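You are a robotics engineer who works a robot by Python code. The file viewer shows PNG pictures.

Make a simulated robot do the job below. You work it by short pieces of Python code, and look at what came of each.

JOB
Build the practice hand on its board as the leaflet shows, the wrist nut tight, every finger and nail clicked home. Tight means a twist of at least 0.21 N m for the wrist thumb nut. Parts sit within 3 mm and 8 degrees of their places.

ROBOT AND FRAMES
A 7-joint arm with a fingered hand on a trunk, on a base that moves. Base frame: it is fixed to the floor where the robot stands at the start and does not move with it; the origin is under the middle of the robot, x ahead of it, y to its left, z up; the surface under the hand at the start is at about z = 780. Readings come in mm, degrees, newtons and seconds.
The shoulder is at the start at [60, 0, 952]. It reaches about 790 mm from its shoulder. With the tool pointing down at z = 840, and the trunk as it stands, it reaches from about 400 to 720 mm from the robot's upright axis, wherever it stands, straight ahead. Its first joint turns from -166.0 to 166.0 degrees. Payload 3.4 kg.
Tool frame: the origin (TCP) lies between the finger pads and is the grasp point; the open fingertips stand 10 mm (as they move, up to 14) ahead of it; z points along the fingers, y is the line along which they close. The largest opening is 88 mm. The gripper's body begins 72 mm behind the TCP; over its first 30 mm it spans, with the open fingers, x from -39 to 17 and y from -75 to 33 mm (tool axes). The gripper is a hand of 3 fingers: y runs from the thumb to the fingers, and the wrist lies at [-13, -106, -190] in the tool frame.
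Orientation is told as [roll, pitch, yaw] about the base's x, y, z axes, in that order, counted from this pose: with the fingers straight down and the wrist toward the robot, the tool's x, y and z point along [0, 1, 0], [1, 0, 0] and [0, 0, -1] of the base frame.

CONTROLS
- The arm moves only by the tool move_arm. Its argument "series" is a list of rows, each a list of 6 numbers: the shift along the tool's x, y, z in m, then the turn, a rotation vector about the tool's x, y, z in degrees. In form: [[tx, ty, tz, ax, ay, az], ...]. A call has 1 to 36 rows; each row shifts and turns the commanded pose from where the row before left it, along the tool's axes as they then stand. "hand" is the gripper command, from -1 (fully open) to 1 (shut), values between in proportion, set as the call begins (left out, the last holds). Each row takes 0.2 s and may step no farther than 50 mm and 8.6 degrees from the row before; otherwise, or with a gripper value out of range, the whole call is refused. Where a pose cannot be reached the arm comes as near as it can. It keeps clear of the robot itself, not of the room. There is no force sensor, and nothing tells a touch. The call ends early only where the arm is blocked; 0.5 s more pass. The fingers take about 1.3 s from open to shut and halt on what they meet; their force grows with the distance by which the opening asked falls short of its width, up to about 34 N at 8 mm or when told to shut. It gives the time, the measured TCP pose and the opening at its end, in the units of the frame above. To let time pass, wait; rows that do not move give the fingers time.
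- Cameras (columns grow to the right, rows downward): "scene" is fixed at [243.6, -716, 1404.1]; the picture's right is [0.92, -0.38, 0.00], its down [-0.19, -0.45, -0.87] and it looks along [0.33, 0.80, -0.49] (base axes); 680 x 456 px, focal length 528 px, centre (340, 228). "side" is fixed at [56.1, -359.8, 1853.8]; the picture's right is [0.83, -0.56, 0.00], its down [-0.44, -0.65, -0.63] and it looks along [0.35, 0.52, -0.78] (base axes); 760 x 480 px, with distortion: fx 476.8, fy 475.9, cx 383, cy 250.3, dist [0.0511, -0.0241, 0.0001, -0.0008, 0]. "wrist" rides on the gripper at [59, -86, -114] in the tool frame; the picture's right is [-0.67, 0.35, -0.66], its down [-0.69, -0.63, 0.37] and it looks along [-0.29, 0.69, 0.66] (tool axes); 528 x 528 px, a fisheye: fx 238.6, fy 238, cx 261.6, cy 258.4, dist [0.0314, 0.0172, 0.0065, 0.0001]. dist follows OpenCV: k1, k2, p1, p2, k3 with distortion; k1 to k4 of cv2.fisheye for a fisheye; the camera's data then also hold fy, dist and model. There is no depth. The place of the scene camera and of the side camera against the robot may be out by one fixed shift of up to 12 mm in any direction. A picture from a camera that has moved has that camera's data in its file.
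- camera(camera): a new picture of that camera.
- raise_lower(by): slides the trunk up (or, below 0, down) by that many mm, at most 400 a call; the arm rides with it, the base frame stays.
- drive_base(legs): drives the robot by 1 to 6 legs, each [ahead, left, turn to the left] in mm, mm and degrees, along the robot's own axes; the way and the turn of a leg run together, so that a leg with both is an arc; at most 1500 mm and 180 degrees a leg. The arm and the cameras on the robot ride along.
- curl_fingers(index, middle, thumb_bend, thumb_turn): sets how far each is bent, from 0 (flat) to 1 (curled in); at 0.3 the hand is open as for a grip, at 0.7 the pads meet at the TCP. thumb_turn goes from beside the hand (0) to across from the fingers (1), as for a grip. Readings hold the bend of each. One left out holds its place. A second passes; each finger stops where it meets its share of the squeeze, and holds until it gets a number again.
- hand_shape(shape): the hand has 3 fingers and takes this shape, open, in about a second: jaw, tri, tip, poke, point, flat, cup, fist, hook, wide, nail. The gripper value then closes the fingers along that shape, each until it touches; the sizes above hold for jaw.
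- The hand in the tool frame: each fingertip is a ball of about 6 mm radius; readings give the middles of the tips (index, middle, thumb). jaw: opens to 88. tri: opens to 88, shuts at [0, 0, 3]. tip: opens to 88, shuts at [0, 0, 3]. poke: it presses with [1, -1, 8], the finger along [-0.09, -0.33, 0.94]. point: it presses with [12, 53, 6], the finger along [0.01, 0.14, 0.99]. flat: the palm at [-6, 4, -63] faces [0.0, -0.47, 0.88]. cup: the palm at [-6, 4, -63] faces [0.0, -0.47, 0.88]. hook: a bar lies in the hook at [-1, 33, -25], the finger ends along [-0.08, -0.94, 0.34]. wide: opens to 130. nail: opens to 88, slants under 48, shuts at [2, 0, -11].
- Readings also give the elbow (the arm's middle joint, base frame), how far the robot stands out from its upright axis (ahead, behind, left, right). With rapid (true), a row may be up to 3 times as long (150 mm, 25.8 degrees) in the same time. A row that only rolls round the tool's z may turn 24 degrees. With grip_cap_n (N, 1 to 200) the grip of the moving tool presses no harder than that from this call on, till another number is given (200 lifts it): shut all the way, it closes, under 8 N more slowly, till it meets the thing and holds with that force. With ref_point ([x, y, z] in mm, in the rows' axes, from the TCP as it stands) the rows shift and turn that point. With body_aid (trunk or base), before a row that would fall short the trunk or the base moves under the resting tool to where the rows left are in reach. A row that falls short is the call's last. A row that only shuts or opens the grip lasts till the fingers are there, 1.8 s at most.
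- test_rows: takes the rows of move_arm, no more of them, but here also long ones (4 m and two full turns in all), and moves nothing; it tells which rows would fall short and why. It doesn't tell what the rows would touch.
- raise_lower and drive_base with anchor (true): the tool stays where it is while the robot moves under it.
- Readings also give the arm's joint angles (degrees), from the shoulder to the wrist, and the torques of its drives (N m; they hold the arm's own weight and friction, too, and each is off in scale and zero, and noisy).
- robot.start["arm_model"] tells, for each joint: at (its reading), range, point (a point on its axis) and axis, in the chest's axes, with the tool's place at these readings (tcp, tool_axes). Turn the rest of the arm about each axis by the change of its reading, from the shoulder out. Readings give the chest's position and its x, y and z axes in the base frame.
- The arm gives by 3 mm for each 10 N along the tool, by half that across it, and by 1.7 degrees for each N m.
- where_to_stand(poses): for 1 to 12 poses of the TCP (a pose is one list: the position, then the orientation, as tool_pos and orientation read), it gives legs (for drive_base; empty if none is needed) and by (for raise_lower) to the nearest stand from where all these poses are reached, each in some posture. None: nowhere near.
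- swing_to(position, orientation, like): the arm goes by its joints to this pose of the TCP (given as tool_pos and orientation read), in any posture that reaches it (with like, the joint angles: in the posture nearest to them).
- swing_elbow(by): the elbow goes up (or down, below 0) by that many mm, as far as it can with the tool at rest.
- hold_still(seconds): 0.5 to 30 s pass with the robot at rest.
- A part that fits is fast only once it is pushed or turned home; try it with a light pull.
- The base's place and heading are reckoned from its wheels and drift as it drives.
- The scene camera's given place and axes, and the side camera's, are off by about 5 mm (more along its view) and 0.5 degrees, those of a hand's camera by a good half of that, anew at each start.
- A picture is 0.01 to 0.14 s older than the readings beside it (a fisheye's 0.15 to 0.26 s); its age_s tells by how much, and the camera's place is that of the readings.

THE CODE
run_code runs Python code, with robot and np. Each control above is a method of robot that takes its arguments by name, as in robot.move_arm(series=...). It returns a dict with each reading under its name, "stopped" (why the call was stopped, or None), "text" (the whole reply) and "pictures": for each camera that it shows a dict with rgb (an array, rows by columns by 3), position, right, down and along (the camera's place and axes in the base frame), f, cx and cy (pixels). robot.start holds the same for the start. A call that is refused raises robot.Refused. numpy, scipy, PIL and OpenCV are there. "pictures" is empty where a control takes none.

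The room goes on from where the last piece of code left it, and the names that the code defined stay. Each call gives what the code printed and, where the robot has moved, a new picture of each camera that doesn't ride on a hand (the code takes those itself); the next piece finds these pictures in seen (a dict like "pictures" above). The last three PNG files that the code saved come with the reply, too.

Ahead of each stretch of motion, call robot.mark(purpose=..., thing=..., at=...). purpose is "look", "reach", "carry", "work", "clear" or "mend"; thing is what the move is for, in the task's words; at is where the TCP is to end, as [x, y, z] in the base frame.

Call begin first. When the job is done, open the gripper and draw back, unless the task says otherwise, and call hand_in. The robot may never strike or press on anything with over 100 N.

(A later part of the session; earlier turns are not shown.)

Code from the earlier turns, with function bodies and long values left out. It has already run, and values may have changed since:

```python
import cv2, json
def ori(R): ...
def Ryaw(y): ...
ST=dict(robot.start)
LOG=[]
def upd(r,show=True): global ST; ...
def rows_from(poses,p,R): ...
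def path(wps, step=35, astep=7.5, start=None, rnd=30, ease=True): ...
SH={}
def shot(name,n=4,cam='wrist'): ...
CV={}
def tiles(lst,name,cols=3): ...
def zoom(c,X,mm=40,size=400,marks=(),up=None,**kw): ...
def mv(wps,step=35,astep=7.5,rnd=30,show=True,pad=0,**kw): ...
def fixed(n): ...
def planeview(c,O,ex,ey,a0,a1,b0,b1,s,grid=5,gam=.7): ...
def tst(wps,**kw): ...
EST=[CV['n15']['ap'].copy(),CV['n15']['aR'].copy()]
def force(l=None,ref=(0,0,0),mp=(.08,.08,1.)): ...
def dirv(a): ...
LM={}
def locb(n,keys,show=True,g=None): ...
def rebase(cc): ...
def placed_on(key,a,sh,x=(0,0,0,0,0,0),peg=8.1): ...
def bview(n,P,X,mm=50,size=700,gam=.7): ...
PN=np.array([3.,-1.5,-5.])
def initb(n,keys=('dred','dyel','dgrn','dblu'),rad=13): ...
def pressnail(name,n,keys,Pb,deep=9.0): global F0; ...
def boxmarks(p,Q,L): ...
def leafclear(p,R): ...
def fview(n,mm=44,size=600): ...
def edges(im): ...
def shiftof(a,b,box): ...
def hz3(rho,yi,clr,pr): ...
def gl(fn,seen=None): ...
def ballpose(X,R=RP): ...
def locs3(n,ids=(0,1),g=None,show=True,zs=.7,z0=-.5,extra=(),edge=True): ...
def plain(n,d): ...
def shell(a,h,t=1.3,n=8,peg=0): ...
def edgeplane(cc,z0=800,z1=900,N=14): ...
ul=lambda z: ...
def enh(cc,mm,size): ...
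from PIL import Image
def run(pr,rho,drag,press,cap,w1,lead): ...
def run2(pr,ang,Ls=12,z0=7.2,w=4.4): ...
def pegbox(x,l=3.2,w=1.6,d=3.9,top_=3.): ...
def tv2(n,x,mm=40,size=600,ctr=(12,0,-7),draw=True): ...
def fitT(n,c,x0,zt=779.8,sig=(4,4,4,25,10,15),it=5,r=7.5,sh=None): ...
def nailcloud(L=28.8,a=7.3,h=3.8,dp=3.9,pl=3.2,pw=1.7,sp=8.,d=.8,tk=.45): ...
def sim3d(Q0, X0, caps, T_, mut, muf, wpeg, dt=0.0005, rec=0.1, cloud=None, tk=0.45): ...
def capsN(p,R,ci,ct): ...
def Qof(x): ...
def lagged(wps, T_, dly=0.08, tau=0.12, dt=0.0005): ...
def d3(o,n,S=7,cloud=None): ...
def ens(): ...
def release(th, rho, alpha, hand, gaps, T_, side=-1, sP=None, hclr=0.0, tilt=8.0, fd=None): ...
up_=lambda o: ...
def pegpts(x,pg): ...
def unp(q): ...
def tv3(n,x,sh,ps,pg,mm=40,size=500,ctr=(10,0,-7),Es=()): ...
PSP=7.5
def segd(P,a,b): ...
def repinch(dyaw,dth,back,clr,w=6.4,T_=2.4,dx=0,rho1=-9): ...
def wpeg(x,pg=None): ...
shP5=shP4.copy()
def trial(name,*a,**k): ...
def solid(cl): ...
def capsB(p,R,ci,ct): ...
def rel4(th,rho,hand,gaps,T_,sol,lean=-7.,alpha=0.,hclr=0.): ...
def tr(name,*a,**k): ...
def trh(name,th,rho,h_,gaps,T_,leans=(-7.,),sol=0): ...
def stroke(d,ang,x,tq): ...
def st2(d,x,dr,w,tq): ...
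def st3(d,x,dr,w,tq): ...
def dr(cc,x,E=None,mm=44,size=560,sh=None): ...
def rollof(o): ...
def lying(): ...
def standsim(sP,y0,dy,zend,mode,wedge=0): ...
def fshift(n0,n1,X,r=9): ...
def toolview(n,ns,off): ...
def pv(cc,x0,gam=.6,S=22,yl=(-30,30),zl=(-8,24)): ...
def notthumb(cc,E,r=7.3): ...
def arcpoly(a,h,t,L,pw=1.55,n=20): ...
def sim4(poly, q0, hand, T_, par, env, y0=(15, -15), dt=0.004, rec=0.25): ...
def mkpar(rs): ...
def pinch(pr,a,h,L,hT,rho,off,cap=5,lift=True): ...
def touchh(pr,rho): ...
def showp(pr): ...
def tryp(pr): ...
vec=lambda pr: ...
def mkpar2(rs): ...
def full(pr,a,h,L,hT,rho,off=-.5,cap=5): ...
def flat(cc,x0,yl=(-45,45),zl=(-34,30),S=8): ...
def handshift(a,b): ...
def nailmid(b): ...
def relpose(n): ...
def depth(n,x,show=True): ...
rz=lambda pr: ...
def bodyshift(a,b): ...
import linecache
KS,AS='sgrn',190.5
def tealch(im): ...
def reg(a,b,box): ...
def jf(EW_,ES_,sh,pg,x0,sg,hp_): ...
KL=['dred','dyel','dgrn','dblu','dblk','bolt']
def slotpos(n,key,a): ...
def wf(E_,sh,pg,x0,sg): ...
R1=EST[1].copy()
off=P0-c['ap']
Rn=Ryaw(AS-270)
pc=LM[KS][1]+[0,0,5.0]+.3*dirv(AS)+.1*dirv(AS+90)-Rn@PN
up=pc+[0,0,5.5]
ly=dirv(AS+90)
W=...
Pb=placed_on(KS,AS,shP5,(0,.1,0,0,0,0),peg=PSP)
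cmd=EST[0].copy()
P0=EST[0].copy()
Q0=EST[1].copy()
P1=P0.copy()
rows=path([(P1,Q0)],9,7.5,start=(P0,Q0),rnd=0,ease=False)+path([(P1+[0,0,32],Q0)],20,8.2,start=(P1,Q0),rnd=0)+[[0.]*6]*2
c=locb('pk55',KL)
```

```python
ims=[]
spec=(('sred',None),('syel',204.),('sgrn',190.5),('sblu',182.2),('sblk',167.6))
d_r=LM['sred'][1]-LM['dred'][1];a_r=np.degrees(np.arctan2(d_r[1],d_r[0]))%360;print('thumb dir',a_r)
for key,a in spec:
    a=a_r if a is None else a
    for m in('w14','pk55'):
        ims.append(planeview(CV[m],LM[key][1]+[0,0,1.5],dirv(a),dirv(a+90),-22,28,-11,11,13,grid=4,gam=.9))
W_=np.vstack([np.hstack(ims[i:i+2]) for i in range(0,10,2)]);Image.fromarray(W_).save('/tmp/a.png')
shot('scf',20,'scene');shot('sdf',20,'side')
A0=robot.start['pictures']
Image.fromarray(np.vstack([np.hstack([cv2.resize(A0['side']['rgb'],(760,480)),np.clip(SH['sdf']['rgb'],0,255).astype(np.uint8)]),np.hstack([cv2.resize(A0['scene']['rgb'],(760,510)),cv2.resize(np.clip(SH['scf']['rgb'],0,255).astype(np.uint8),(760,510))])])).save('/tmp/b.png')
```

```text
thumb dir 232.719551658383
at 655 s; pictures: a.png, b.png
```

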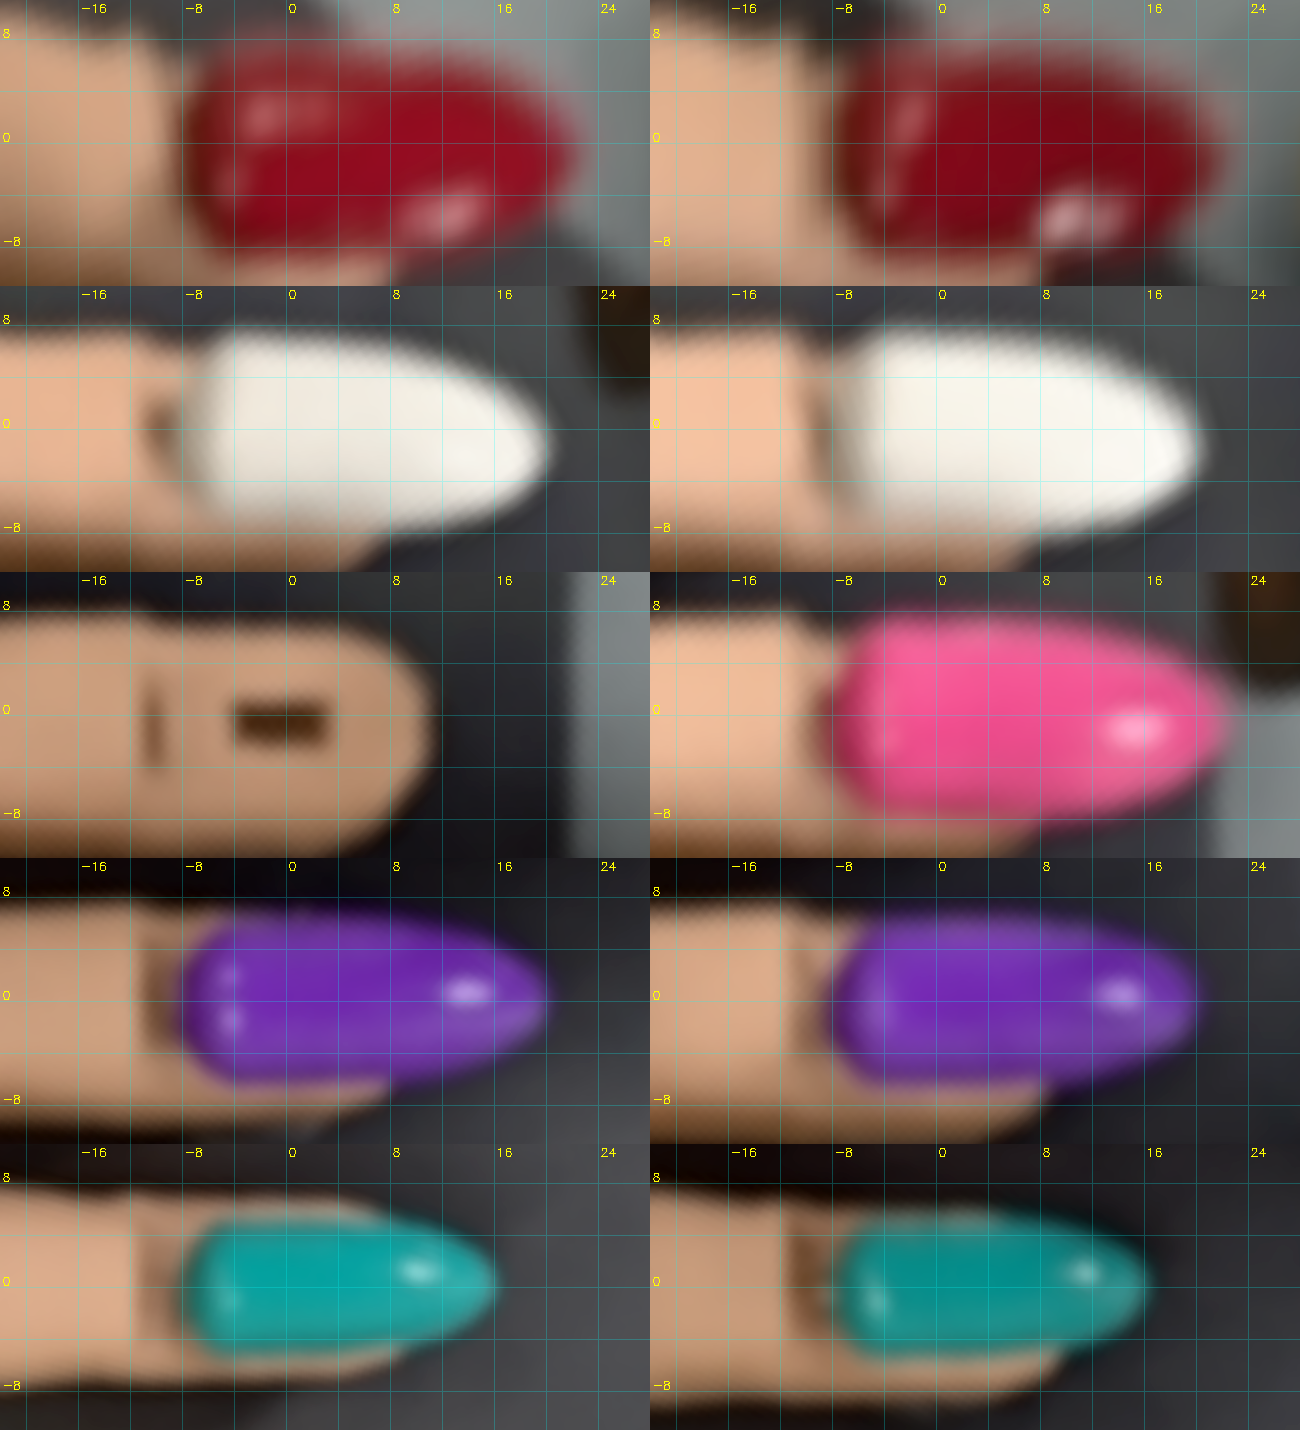

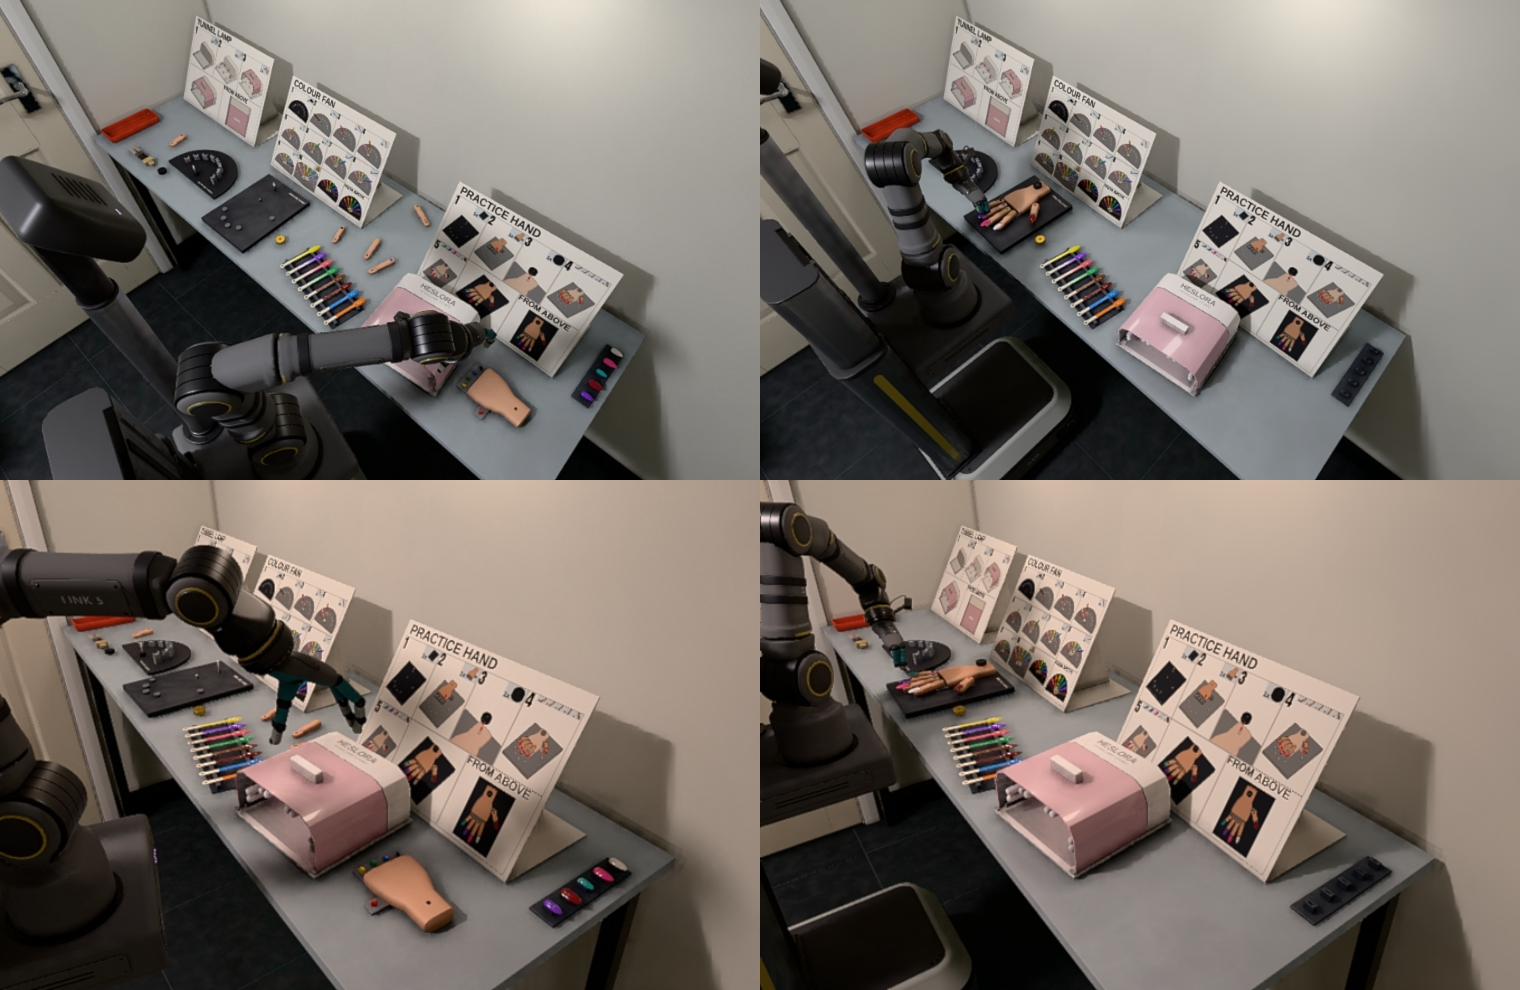

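```python
print({k:(np.round(v[1],1).tolist()) for k,v in LM.items()})
import re
hits=[]
for k in range(1,520):
    s_=''.join(linecache.getlines('code%d'%k))
    if "thing='index" in s_ or 'index finger' in s_: hits.append(k)
print(hits)
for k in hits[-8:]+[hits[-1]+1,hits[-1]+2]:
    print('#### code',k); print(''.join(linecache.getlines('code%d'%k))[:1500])
```

```text
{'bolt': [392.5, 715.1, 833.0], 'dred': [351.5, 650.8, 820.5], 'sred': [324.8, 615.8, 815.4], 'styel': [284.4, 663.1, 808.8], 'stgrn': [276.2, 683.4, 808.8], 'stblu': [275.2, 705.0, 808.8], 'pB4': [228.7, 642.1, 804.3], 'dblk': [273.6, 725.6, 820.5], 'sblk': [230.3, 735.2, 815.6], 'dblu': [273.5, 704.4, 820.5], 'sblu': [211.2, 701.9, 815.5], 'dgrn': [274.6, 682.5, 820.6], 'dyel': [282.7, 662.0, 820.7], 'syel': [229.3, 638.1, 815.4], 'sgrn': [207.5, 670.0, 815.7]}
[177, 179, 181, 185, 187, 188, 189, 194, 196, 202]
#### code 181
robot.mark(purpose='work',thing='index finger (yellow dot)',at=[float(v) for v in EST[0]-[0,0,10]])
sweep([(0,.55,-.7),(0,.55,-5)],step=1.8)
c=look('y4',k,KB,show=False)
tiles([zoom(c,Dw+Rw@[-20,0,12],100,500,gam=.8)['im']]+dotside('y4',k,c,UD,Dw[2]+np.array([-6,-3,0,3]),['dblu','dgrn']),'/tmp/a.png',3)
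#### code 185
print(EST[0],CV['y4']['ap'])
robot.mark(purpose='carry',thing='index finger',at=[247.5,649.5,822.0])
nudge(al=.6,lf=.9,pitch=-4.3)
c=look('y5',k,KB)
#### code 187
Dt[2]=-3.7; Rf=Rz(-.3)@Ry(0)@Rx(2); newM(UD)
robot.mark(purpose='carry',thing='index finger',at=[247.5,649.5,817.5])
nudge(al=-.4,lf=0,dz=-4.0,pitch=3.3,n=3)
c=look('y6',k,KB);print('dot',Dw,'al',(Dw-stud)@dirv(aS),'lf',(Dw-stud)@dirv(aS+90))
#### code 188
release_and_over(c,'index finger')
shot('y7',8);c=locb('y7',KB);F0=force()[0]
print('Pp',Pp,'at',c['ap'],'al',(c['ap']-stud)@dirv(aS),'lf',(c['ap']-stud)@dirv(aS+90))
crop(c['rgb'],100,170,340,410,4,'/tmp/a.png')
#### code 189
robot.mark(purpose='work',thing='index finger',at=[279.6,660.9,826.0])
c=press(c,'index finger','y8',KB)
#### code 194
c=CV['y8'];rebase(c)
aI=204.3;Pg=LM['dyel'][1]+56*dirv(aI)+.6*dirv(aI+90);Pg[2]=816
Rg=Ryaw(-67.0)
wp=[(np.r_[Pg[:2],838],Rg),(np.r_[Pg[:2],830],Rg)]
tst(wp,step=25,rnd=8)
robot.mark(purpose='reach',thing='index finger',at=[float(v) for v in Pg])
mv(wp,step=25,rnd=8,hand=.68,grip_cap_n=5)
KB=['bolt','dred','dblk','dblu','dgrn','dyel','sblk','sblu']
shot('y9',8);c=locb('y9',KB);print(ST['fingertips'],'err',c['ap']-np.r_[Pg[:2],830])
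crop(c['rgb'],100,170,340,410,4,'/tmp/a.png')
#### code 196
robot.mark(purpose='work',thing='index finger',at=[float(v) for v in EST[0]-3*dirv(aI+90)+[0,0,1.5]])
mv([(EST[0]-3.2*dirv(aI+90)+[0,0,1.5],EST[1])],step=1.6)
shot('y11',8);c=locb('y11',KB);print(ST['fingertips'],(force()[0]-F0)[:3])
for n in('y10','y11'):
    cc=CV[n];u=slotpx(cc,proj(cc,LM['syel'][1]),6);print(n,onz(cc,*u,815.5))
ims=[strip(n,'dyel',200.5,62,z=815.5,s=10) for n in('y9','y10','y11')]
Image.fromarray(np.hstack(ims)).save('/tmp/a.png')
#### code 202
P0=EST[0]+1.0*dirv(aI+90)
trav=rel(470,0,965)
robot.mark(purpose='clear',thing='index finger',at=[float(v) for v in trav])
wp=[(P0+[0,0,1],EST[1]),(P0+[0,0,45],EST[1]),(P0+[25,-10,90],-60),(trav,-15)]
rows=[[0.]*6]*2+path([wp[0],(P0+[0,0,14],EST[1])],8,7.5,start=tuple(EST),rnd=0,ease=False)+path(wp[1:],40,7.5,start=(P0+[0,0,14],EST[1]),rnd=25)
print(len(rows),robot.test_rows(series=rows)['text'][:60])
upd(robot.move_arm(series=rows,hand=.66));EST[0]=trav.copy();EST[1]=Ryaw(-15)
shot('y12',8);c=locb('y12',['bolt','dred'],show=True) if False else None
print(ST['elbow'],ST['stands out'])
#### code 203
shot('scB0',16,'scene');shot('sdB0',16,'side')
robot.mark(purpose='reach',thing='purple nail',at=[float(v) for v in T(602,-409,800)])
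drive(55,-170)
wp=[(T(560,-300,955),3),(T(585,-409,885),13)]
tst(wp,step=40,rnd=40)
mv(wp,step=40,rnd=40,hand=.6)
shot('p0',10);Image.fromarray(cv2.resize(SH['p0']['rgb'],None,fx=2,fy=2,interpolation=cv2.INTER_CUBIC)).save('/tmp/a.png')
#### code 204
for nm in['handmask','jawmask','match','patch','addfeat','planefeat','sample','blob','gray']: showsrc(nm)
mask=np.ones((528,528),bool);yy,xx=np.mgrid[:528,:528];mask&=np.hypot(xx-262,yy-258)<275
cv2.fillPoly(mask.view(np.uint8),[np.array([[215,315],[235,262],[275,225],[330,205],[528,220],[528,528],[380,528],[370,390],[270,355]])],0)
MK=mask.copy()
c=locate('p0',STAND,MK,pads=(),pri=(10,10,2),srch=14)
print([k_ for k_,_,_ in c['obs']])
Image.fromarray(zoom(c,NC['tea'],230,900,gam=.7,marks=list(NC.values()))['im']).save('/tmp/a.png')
at 655 s; pictures: none, as the robot has not moved
```

```python
print(len(LOG),list(LOG[-1].keys()))
print([k for k in SH['y11'].keys()])
for n in('y8','y9','y10','y11'):
    s_=SH[n];print(n,{k:(np.round(s_[k],1).tolist()) for k in s_ if k in('tips','t','time')},np.round(CV[n]['ap'],2),np.round(ori(CV[n]['aR']),1))
idx=[i for i,l in enumerate(LOG) if 'joint torques' in l and np.linalg.norm(np.array(l['fingertips'][0])-SH['y11']['tips'][0])<.01 and np.linalg.norm(np.array(l['fingertips'][2])-SH['y11']['tips'][2])<.01]
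print(idx)
for i in range(idx[0]-5,idx[0]+3):
    l=LOG[i];print(i,l.get('time'),l['tool_pos'],l['width'],l['fingertips'][0],l['fingertips'][2],np.round(force(l)[0],2))
def strip2(n,key,a,L,z=815.5,s=8):
    D=LM[key][1].copy();D[2]=z
    im=planeview(CV[n],D,dirv(a+90),-dirv(a),-16,16,-L-24,16,s,grid=0,gam=.8)
    cv2.line(im,(int(16*s),0),(int(16*s),9999),(0,255,255),1);cv2.putText(im,n,(3,15),0,.6,(255,255,0),1);return im
Image.fromarray(np.hstack([strip2(n,'dyel',200.6,62) for n in('y7','y8','y9','y10','y11','pk55')])).save('/tmp/a.png')
```

```text
327 ['stopped', 'time_s', 'tool_pos', 'orientation', 'width', 'shape', 'bend', 'fingertips', 'joint angles', 'joint torques', 'elbow', "joints allow a turn about the tool's z of", 'trunk travel left (down, up)', 'robot x, y, heading', 'stands out', 'chest position', 'chest axes']
['position', 'right', 'down', 'along', 'f', 'cx', 'cy', 'fy', 'dist', 'model', 'age_s', 'rgb', 'sd', 'tp', 'tR', 'tips', 'stand', 'base', 'g']
y8 {'tips': [[5.3, -1.9, 2.1], [-7.9, 1.9, 3.4], [-1.7, 0.4, 0.6]]} [279.98 660.39 852.74] [ -0.1   0.  -69.3]
y9 {'tips': [[4.2, 15.6, 2.8], [-8.8, 16.5, 3.3], [-0.1, -16.7, 3.1]]} [232.07 638.69 831.91] [  0.4  -0.2 -66.9]
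y10 {'tips': [[5.1, 10.6, 3.0], [-9.2, 12.0, 2.4], [0.0, -14.1, 2.8]]} [230.26 637.69 814.42] [ -0.    0.1 -66.9]
y11 {'tips': [[5.1, 12.0, 2.6], [-9.2, 12.0, 2.4], [0.4, -11.8, 1.5]]} [229.84 639.52 815.09] [ -0.1   0.1 -67. ]
[139]
134 None [280.9, 657.6, 829.6] 0.0 [5.3, -1.9, 2.1] [-0.9, 0.5, -0.1] [ -2.19   0.51 -18.8   -0.12  -0.12   0.07]
135 None [279.6, 658.4, 853.0] 0.0 [5.3, -1.9, 2.1] [-1.7, 0.4, 0.6] [-0.04  0.15  0.94  0.02  0.02 -0.02]
136 None [230.2, 635.2, 831.3] 20.3 [4.2, 15.6, 2.8] [-0.1, -16.7, 3.1] [ 0.46 -0.42 -1.72 -0.01  0.01 -0.03]
137 None [230.0, 633.8, 815.0] 20.4 [4.2, 15.6, 2.8] [-0.1, -16.7, 3.1] [ 0.49 -0.65 -2.23 -0.02  0.01 -0.01]
138 None [229.7, 634.2, 815.5] 13.3 [5.1, 10.6, 3.0] [0.0, -14.1, 2.8] [ 1.39 -3.68 -1.57  0.02  0.02 -0.05]
139 None [228.5, 636.5, 815.9] 12.7 [5.1, 12.0, 2.6] [0.4, -11.8, 1.5] [ 0.64  1.3   2.11 -0.01 -0.   -0.05]
140 None [440.3, 548.2, 967.2] 21.0 [5.2, 16.8, 3.6] [-1.0, -16.9, 3.2] [-0.03  0.5  -0.51 -0.02  0.   -0.08]
141 None [553.6, -44.4, 965.5] 21.0 [5.2, 16.8, 3.6] [-1.0, -16.9, 3.2] [-0.04  0.13 -0.23 -0.02  0.02 -0.08]
at 655 s; pictures: a.png
```

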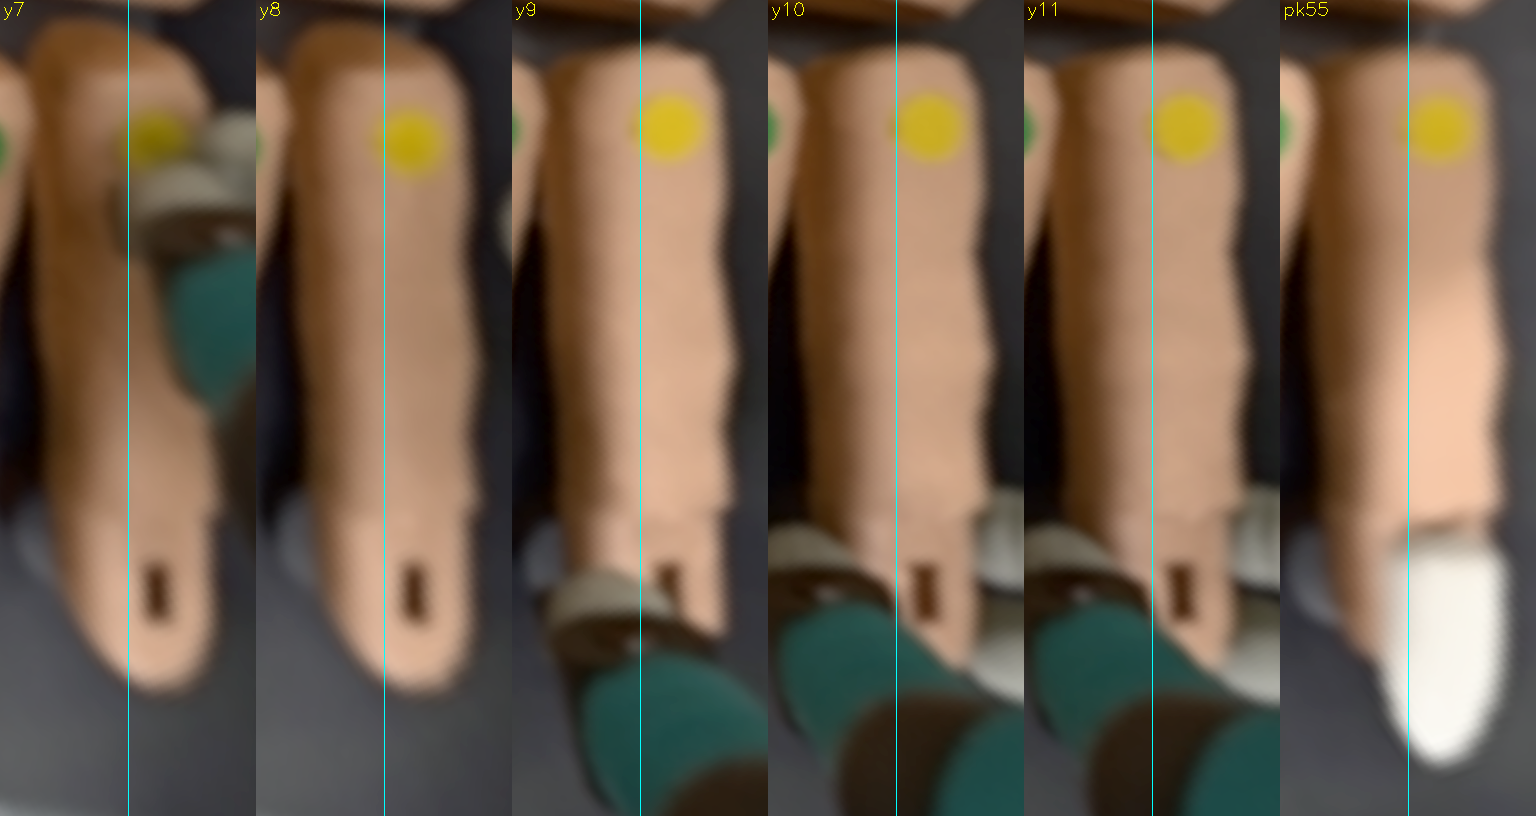

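```python
rebase(CV['pk55']);P0=EST[0].copy();Q0=EST[1].copy()
end=P0+[25,-35,125]
wp=[(P0+[0,0,45],Q0),(end,Ryaw(-62))]
t_=tst(wp,step=32,astep=7,rnd=25);assert t_['text'].startswith('every')
robot.mark(purpose='clear',thing='practice hand',at=[float(v_) for v_ in end])
mv(wp,step=32,astep=7,rnd=25,pad=2,hand=-1,grip_cap_n=200)
shot('fin',24);shot('sdfin',24,'side');print(ST['width'])
c=locb('fin',KL,g=initb('fin'))
tiles([zoom(c,np.array([300,680,815.]),300,800,gam=.9)['im'],zoom(fixed('sdfin'),np.array([300,680,815.]),330,800,gam=.9,sharp=.7)['im']],'/tmp/a.png',2)
```

```text
6 every row is in reach
fingertips at the last pose, as now bent (base frame): [[248.0, 634.0, 994.0], [236.0, 633.0, 1032.0], [242.0, 639.0, 995.0]]
t 657.0 pos [243.5, 633.5, 983.5] ori [0.0, -0.1, -63.3] w 83.1 stop None 
  q [-39.9, -12.6, 6.2, 116.6, 150.0, -96.0, -57.1] base [-22.1, 467.0, 11.7] trunk [-426.0, 164.0]
83.1
[[-1.6, -0.1, 0.0], [-1.3, 0.2, 0.0], [-1.2, -0.0, 0.0], [-1.2, -0.1, 0.0]]
fin d [-1.21 -0.23 -0.93  0.04  0.01 -0.09] sd [0.46 0.54 0.52] {'dred': (-0.06, -0.06), 'dyel': (0.18, -0.1), 'dgrn': (-0.01, -0.04), 'dblu': (-0.09, 0.01), 'dblk': (-0.05, 0.14), 'bolt': (0.07, 0.05)} 
  at [227.82 631.85 982.4 ] [  0.01  -0.04 -62.29] vs est [-1.49 -1.73  2.21]
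at 657 s; pictures: scene, side, a.png
```

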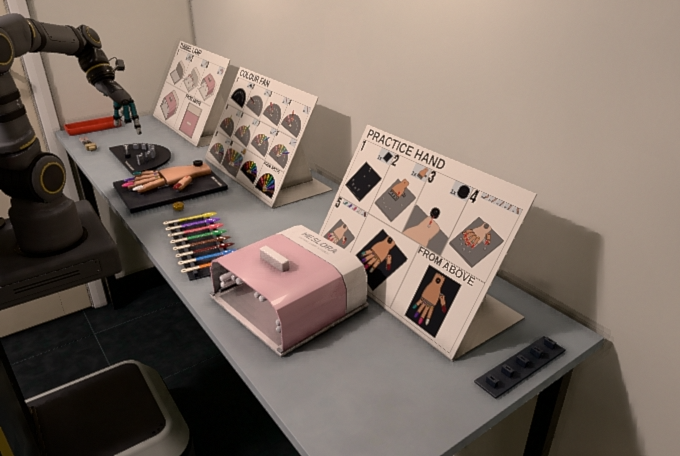

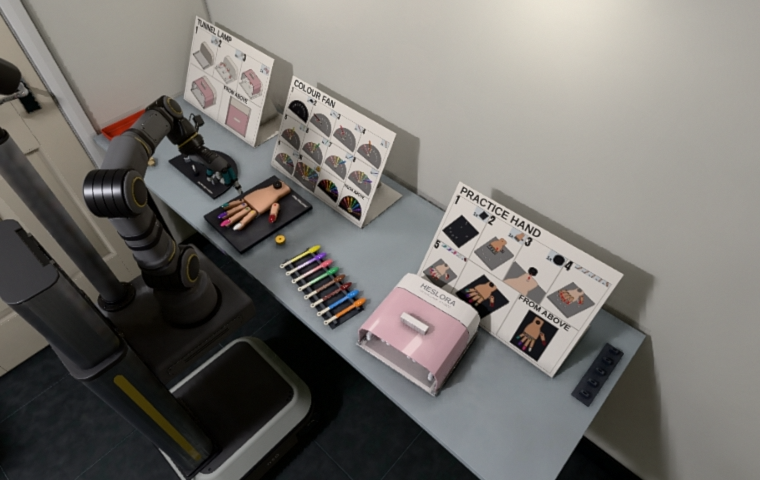

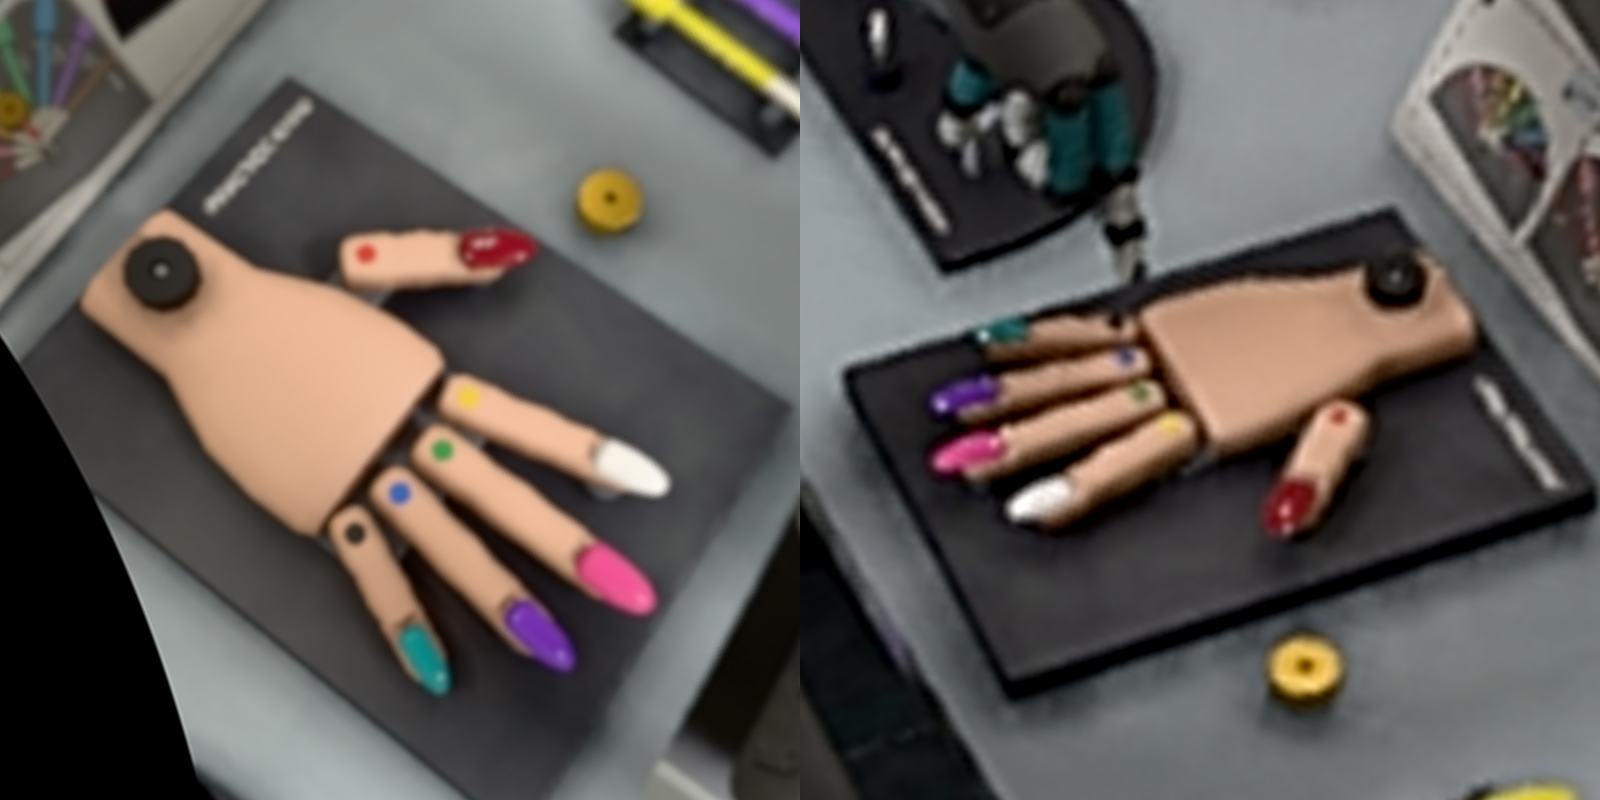

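Request:
hand_in()

```text
Handed in.
```

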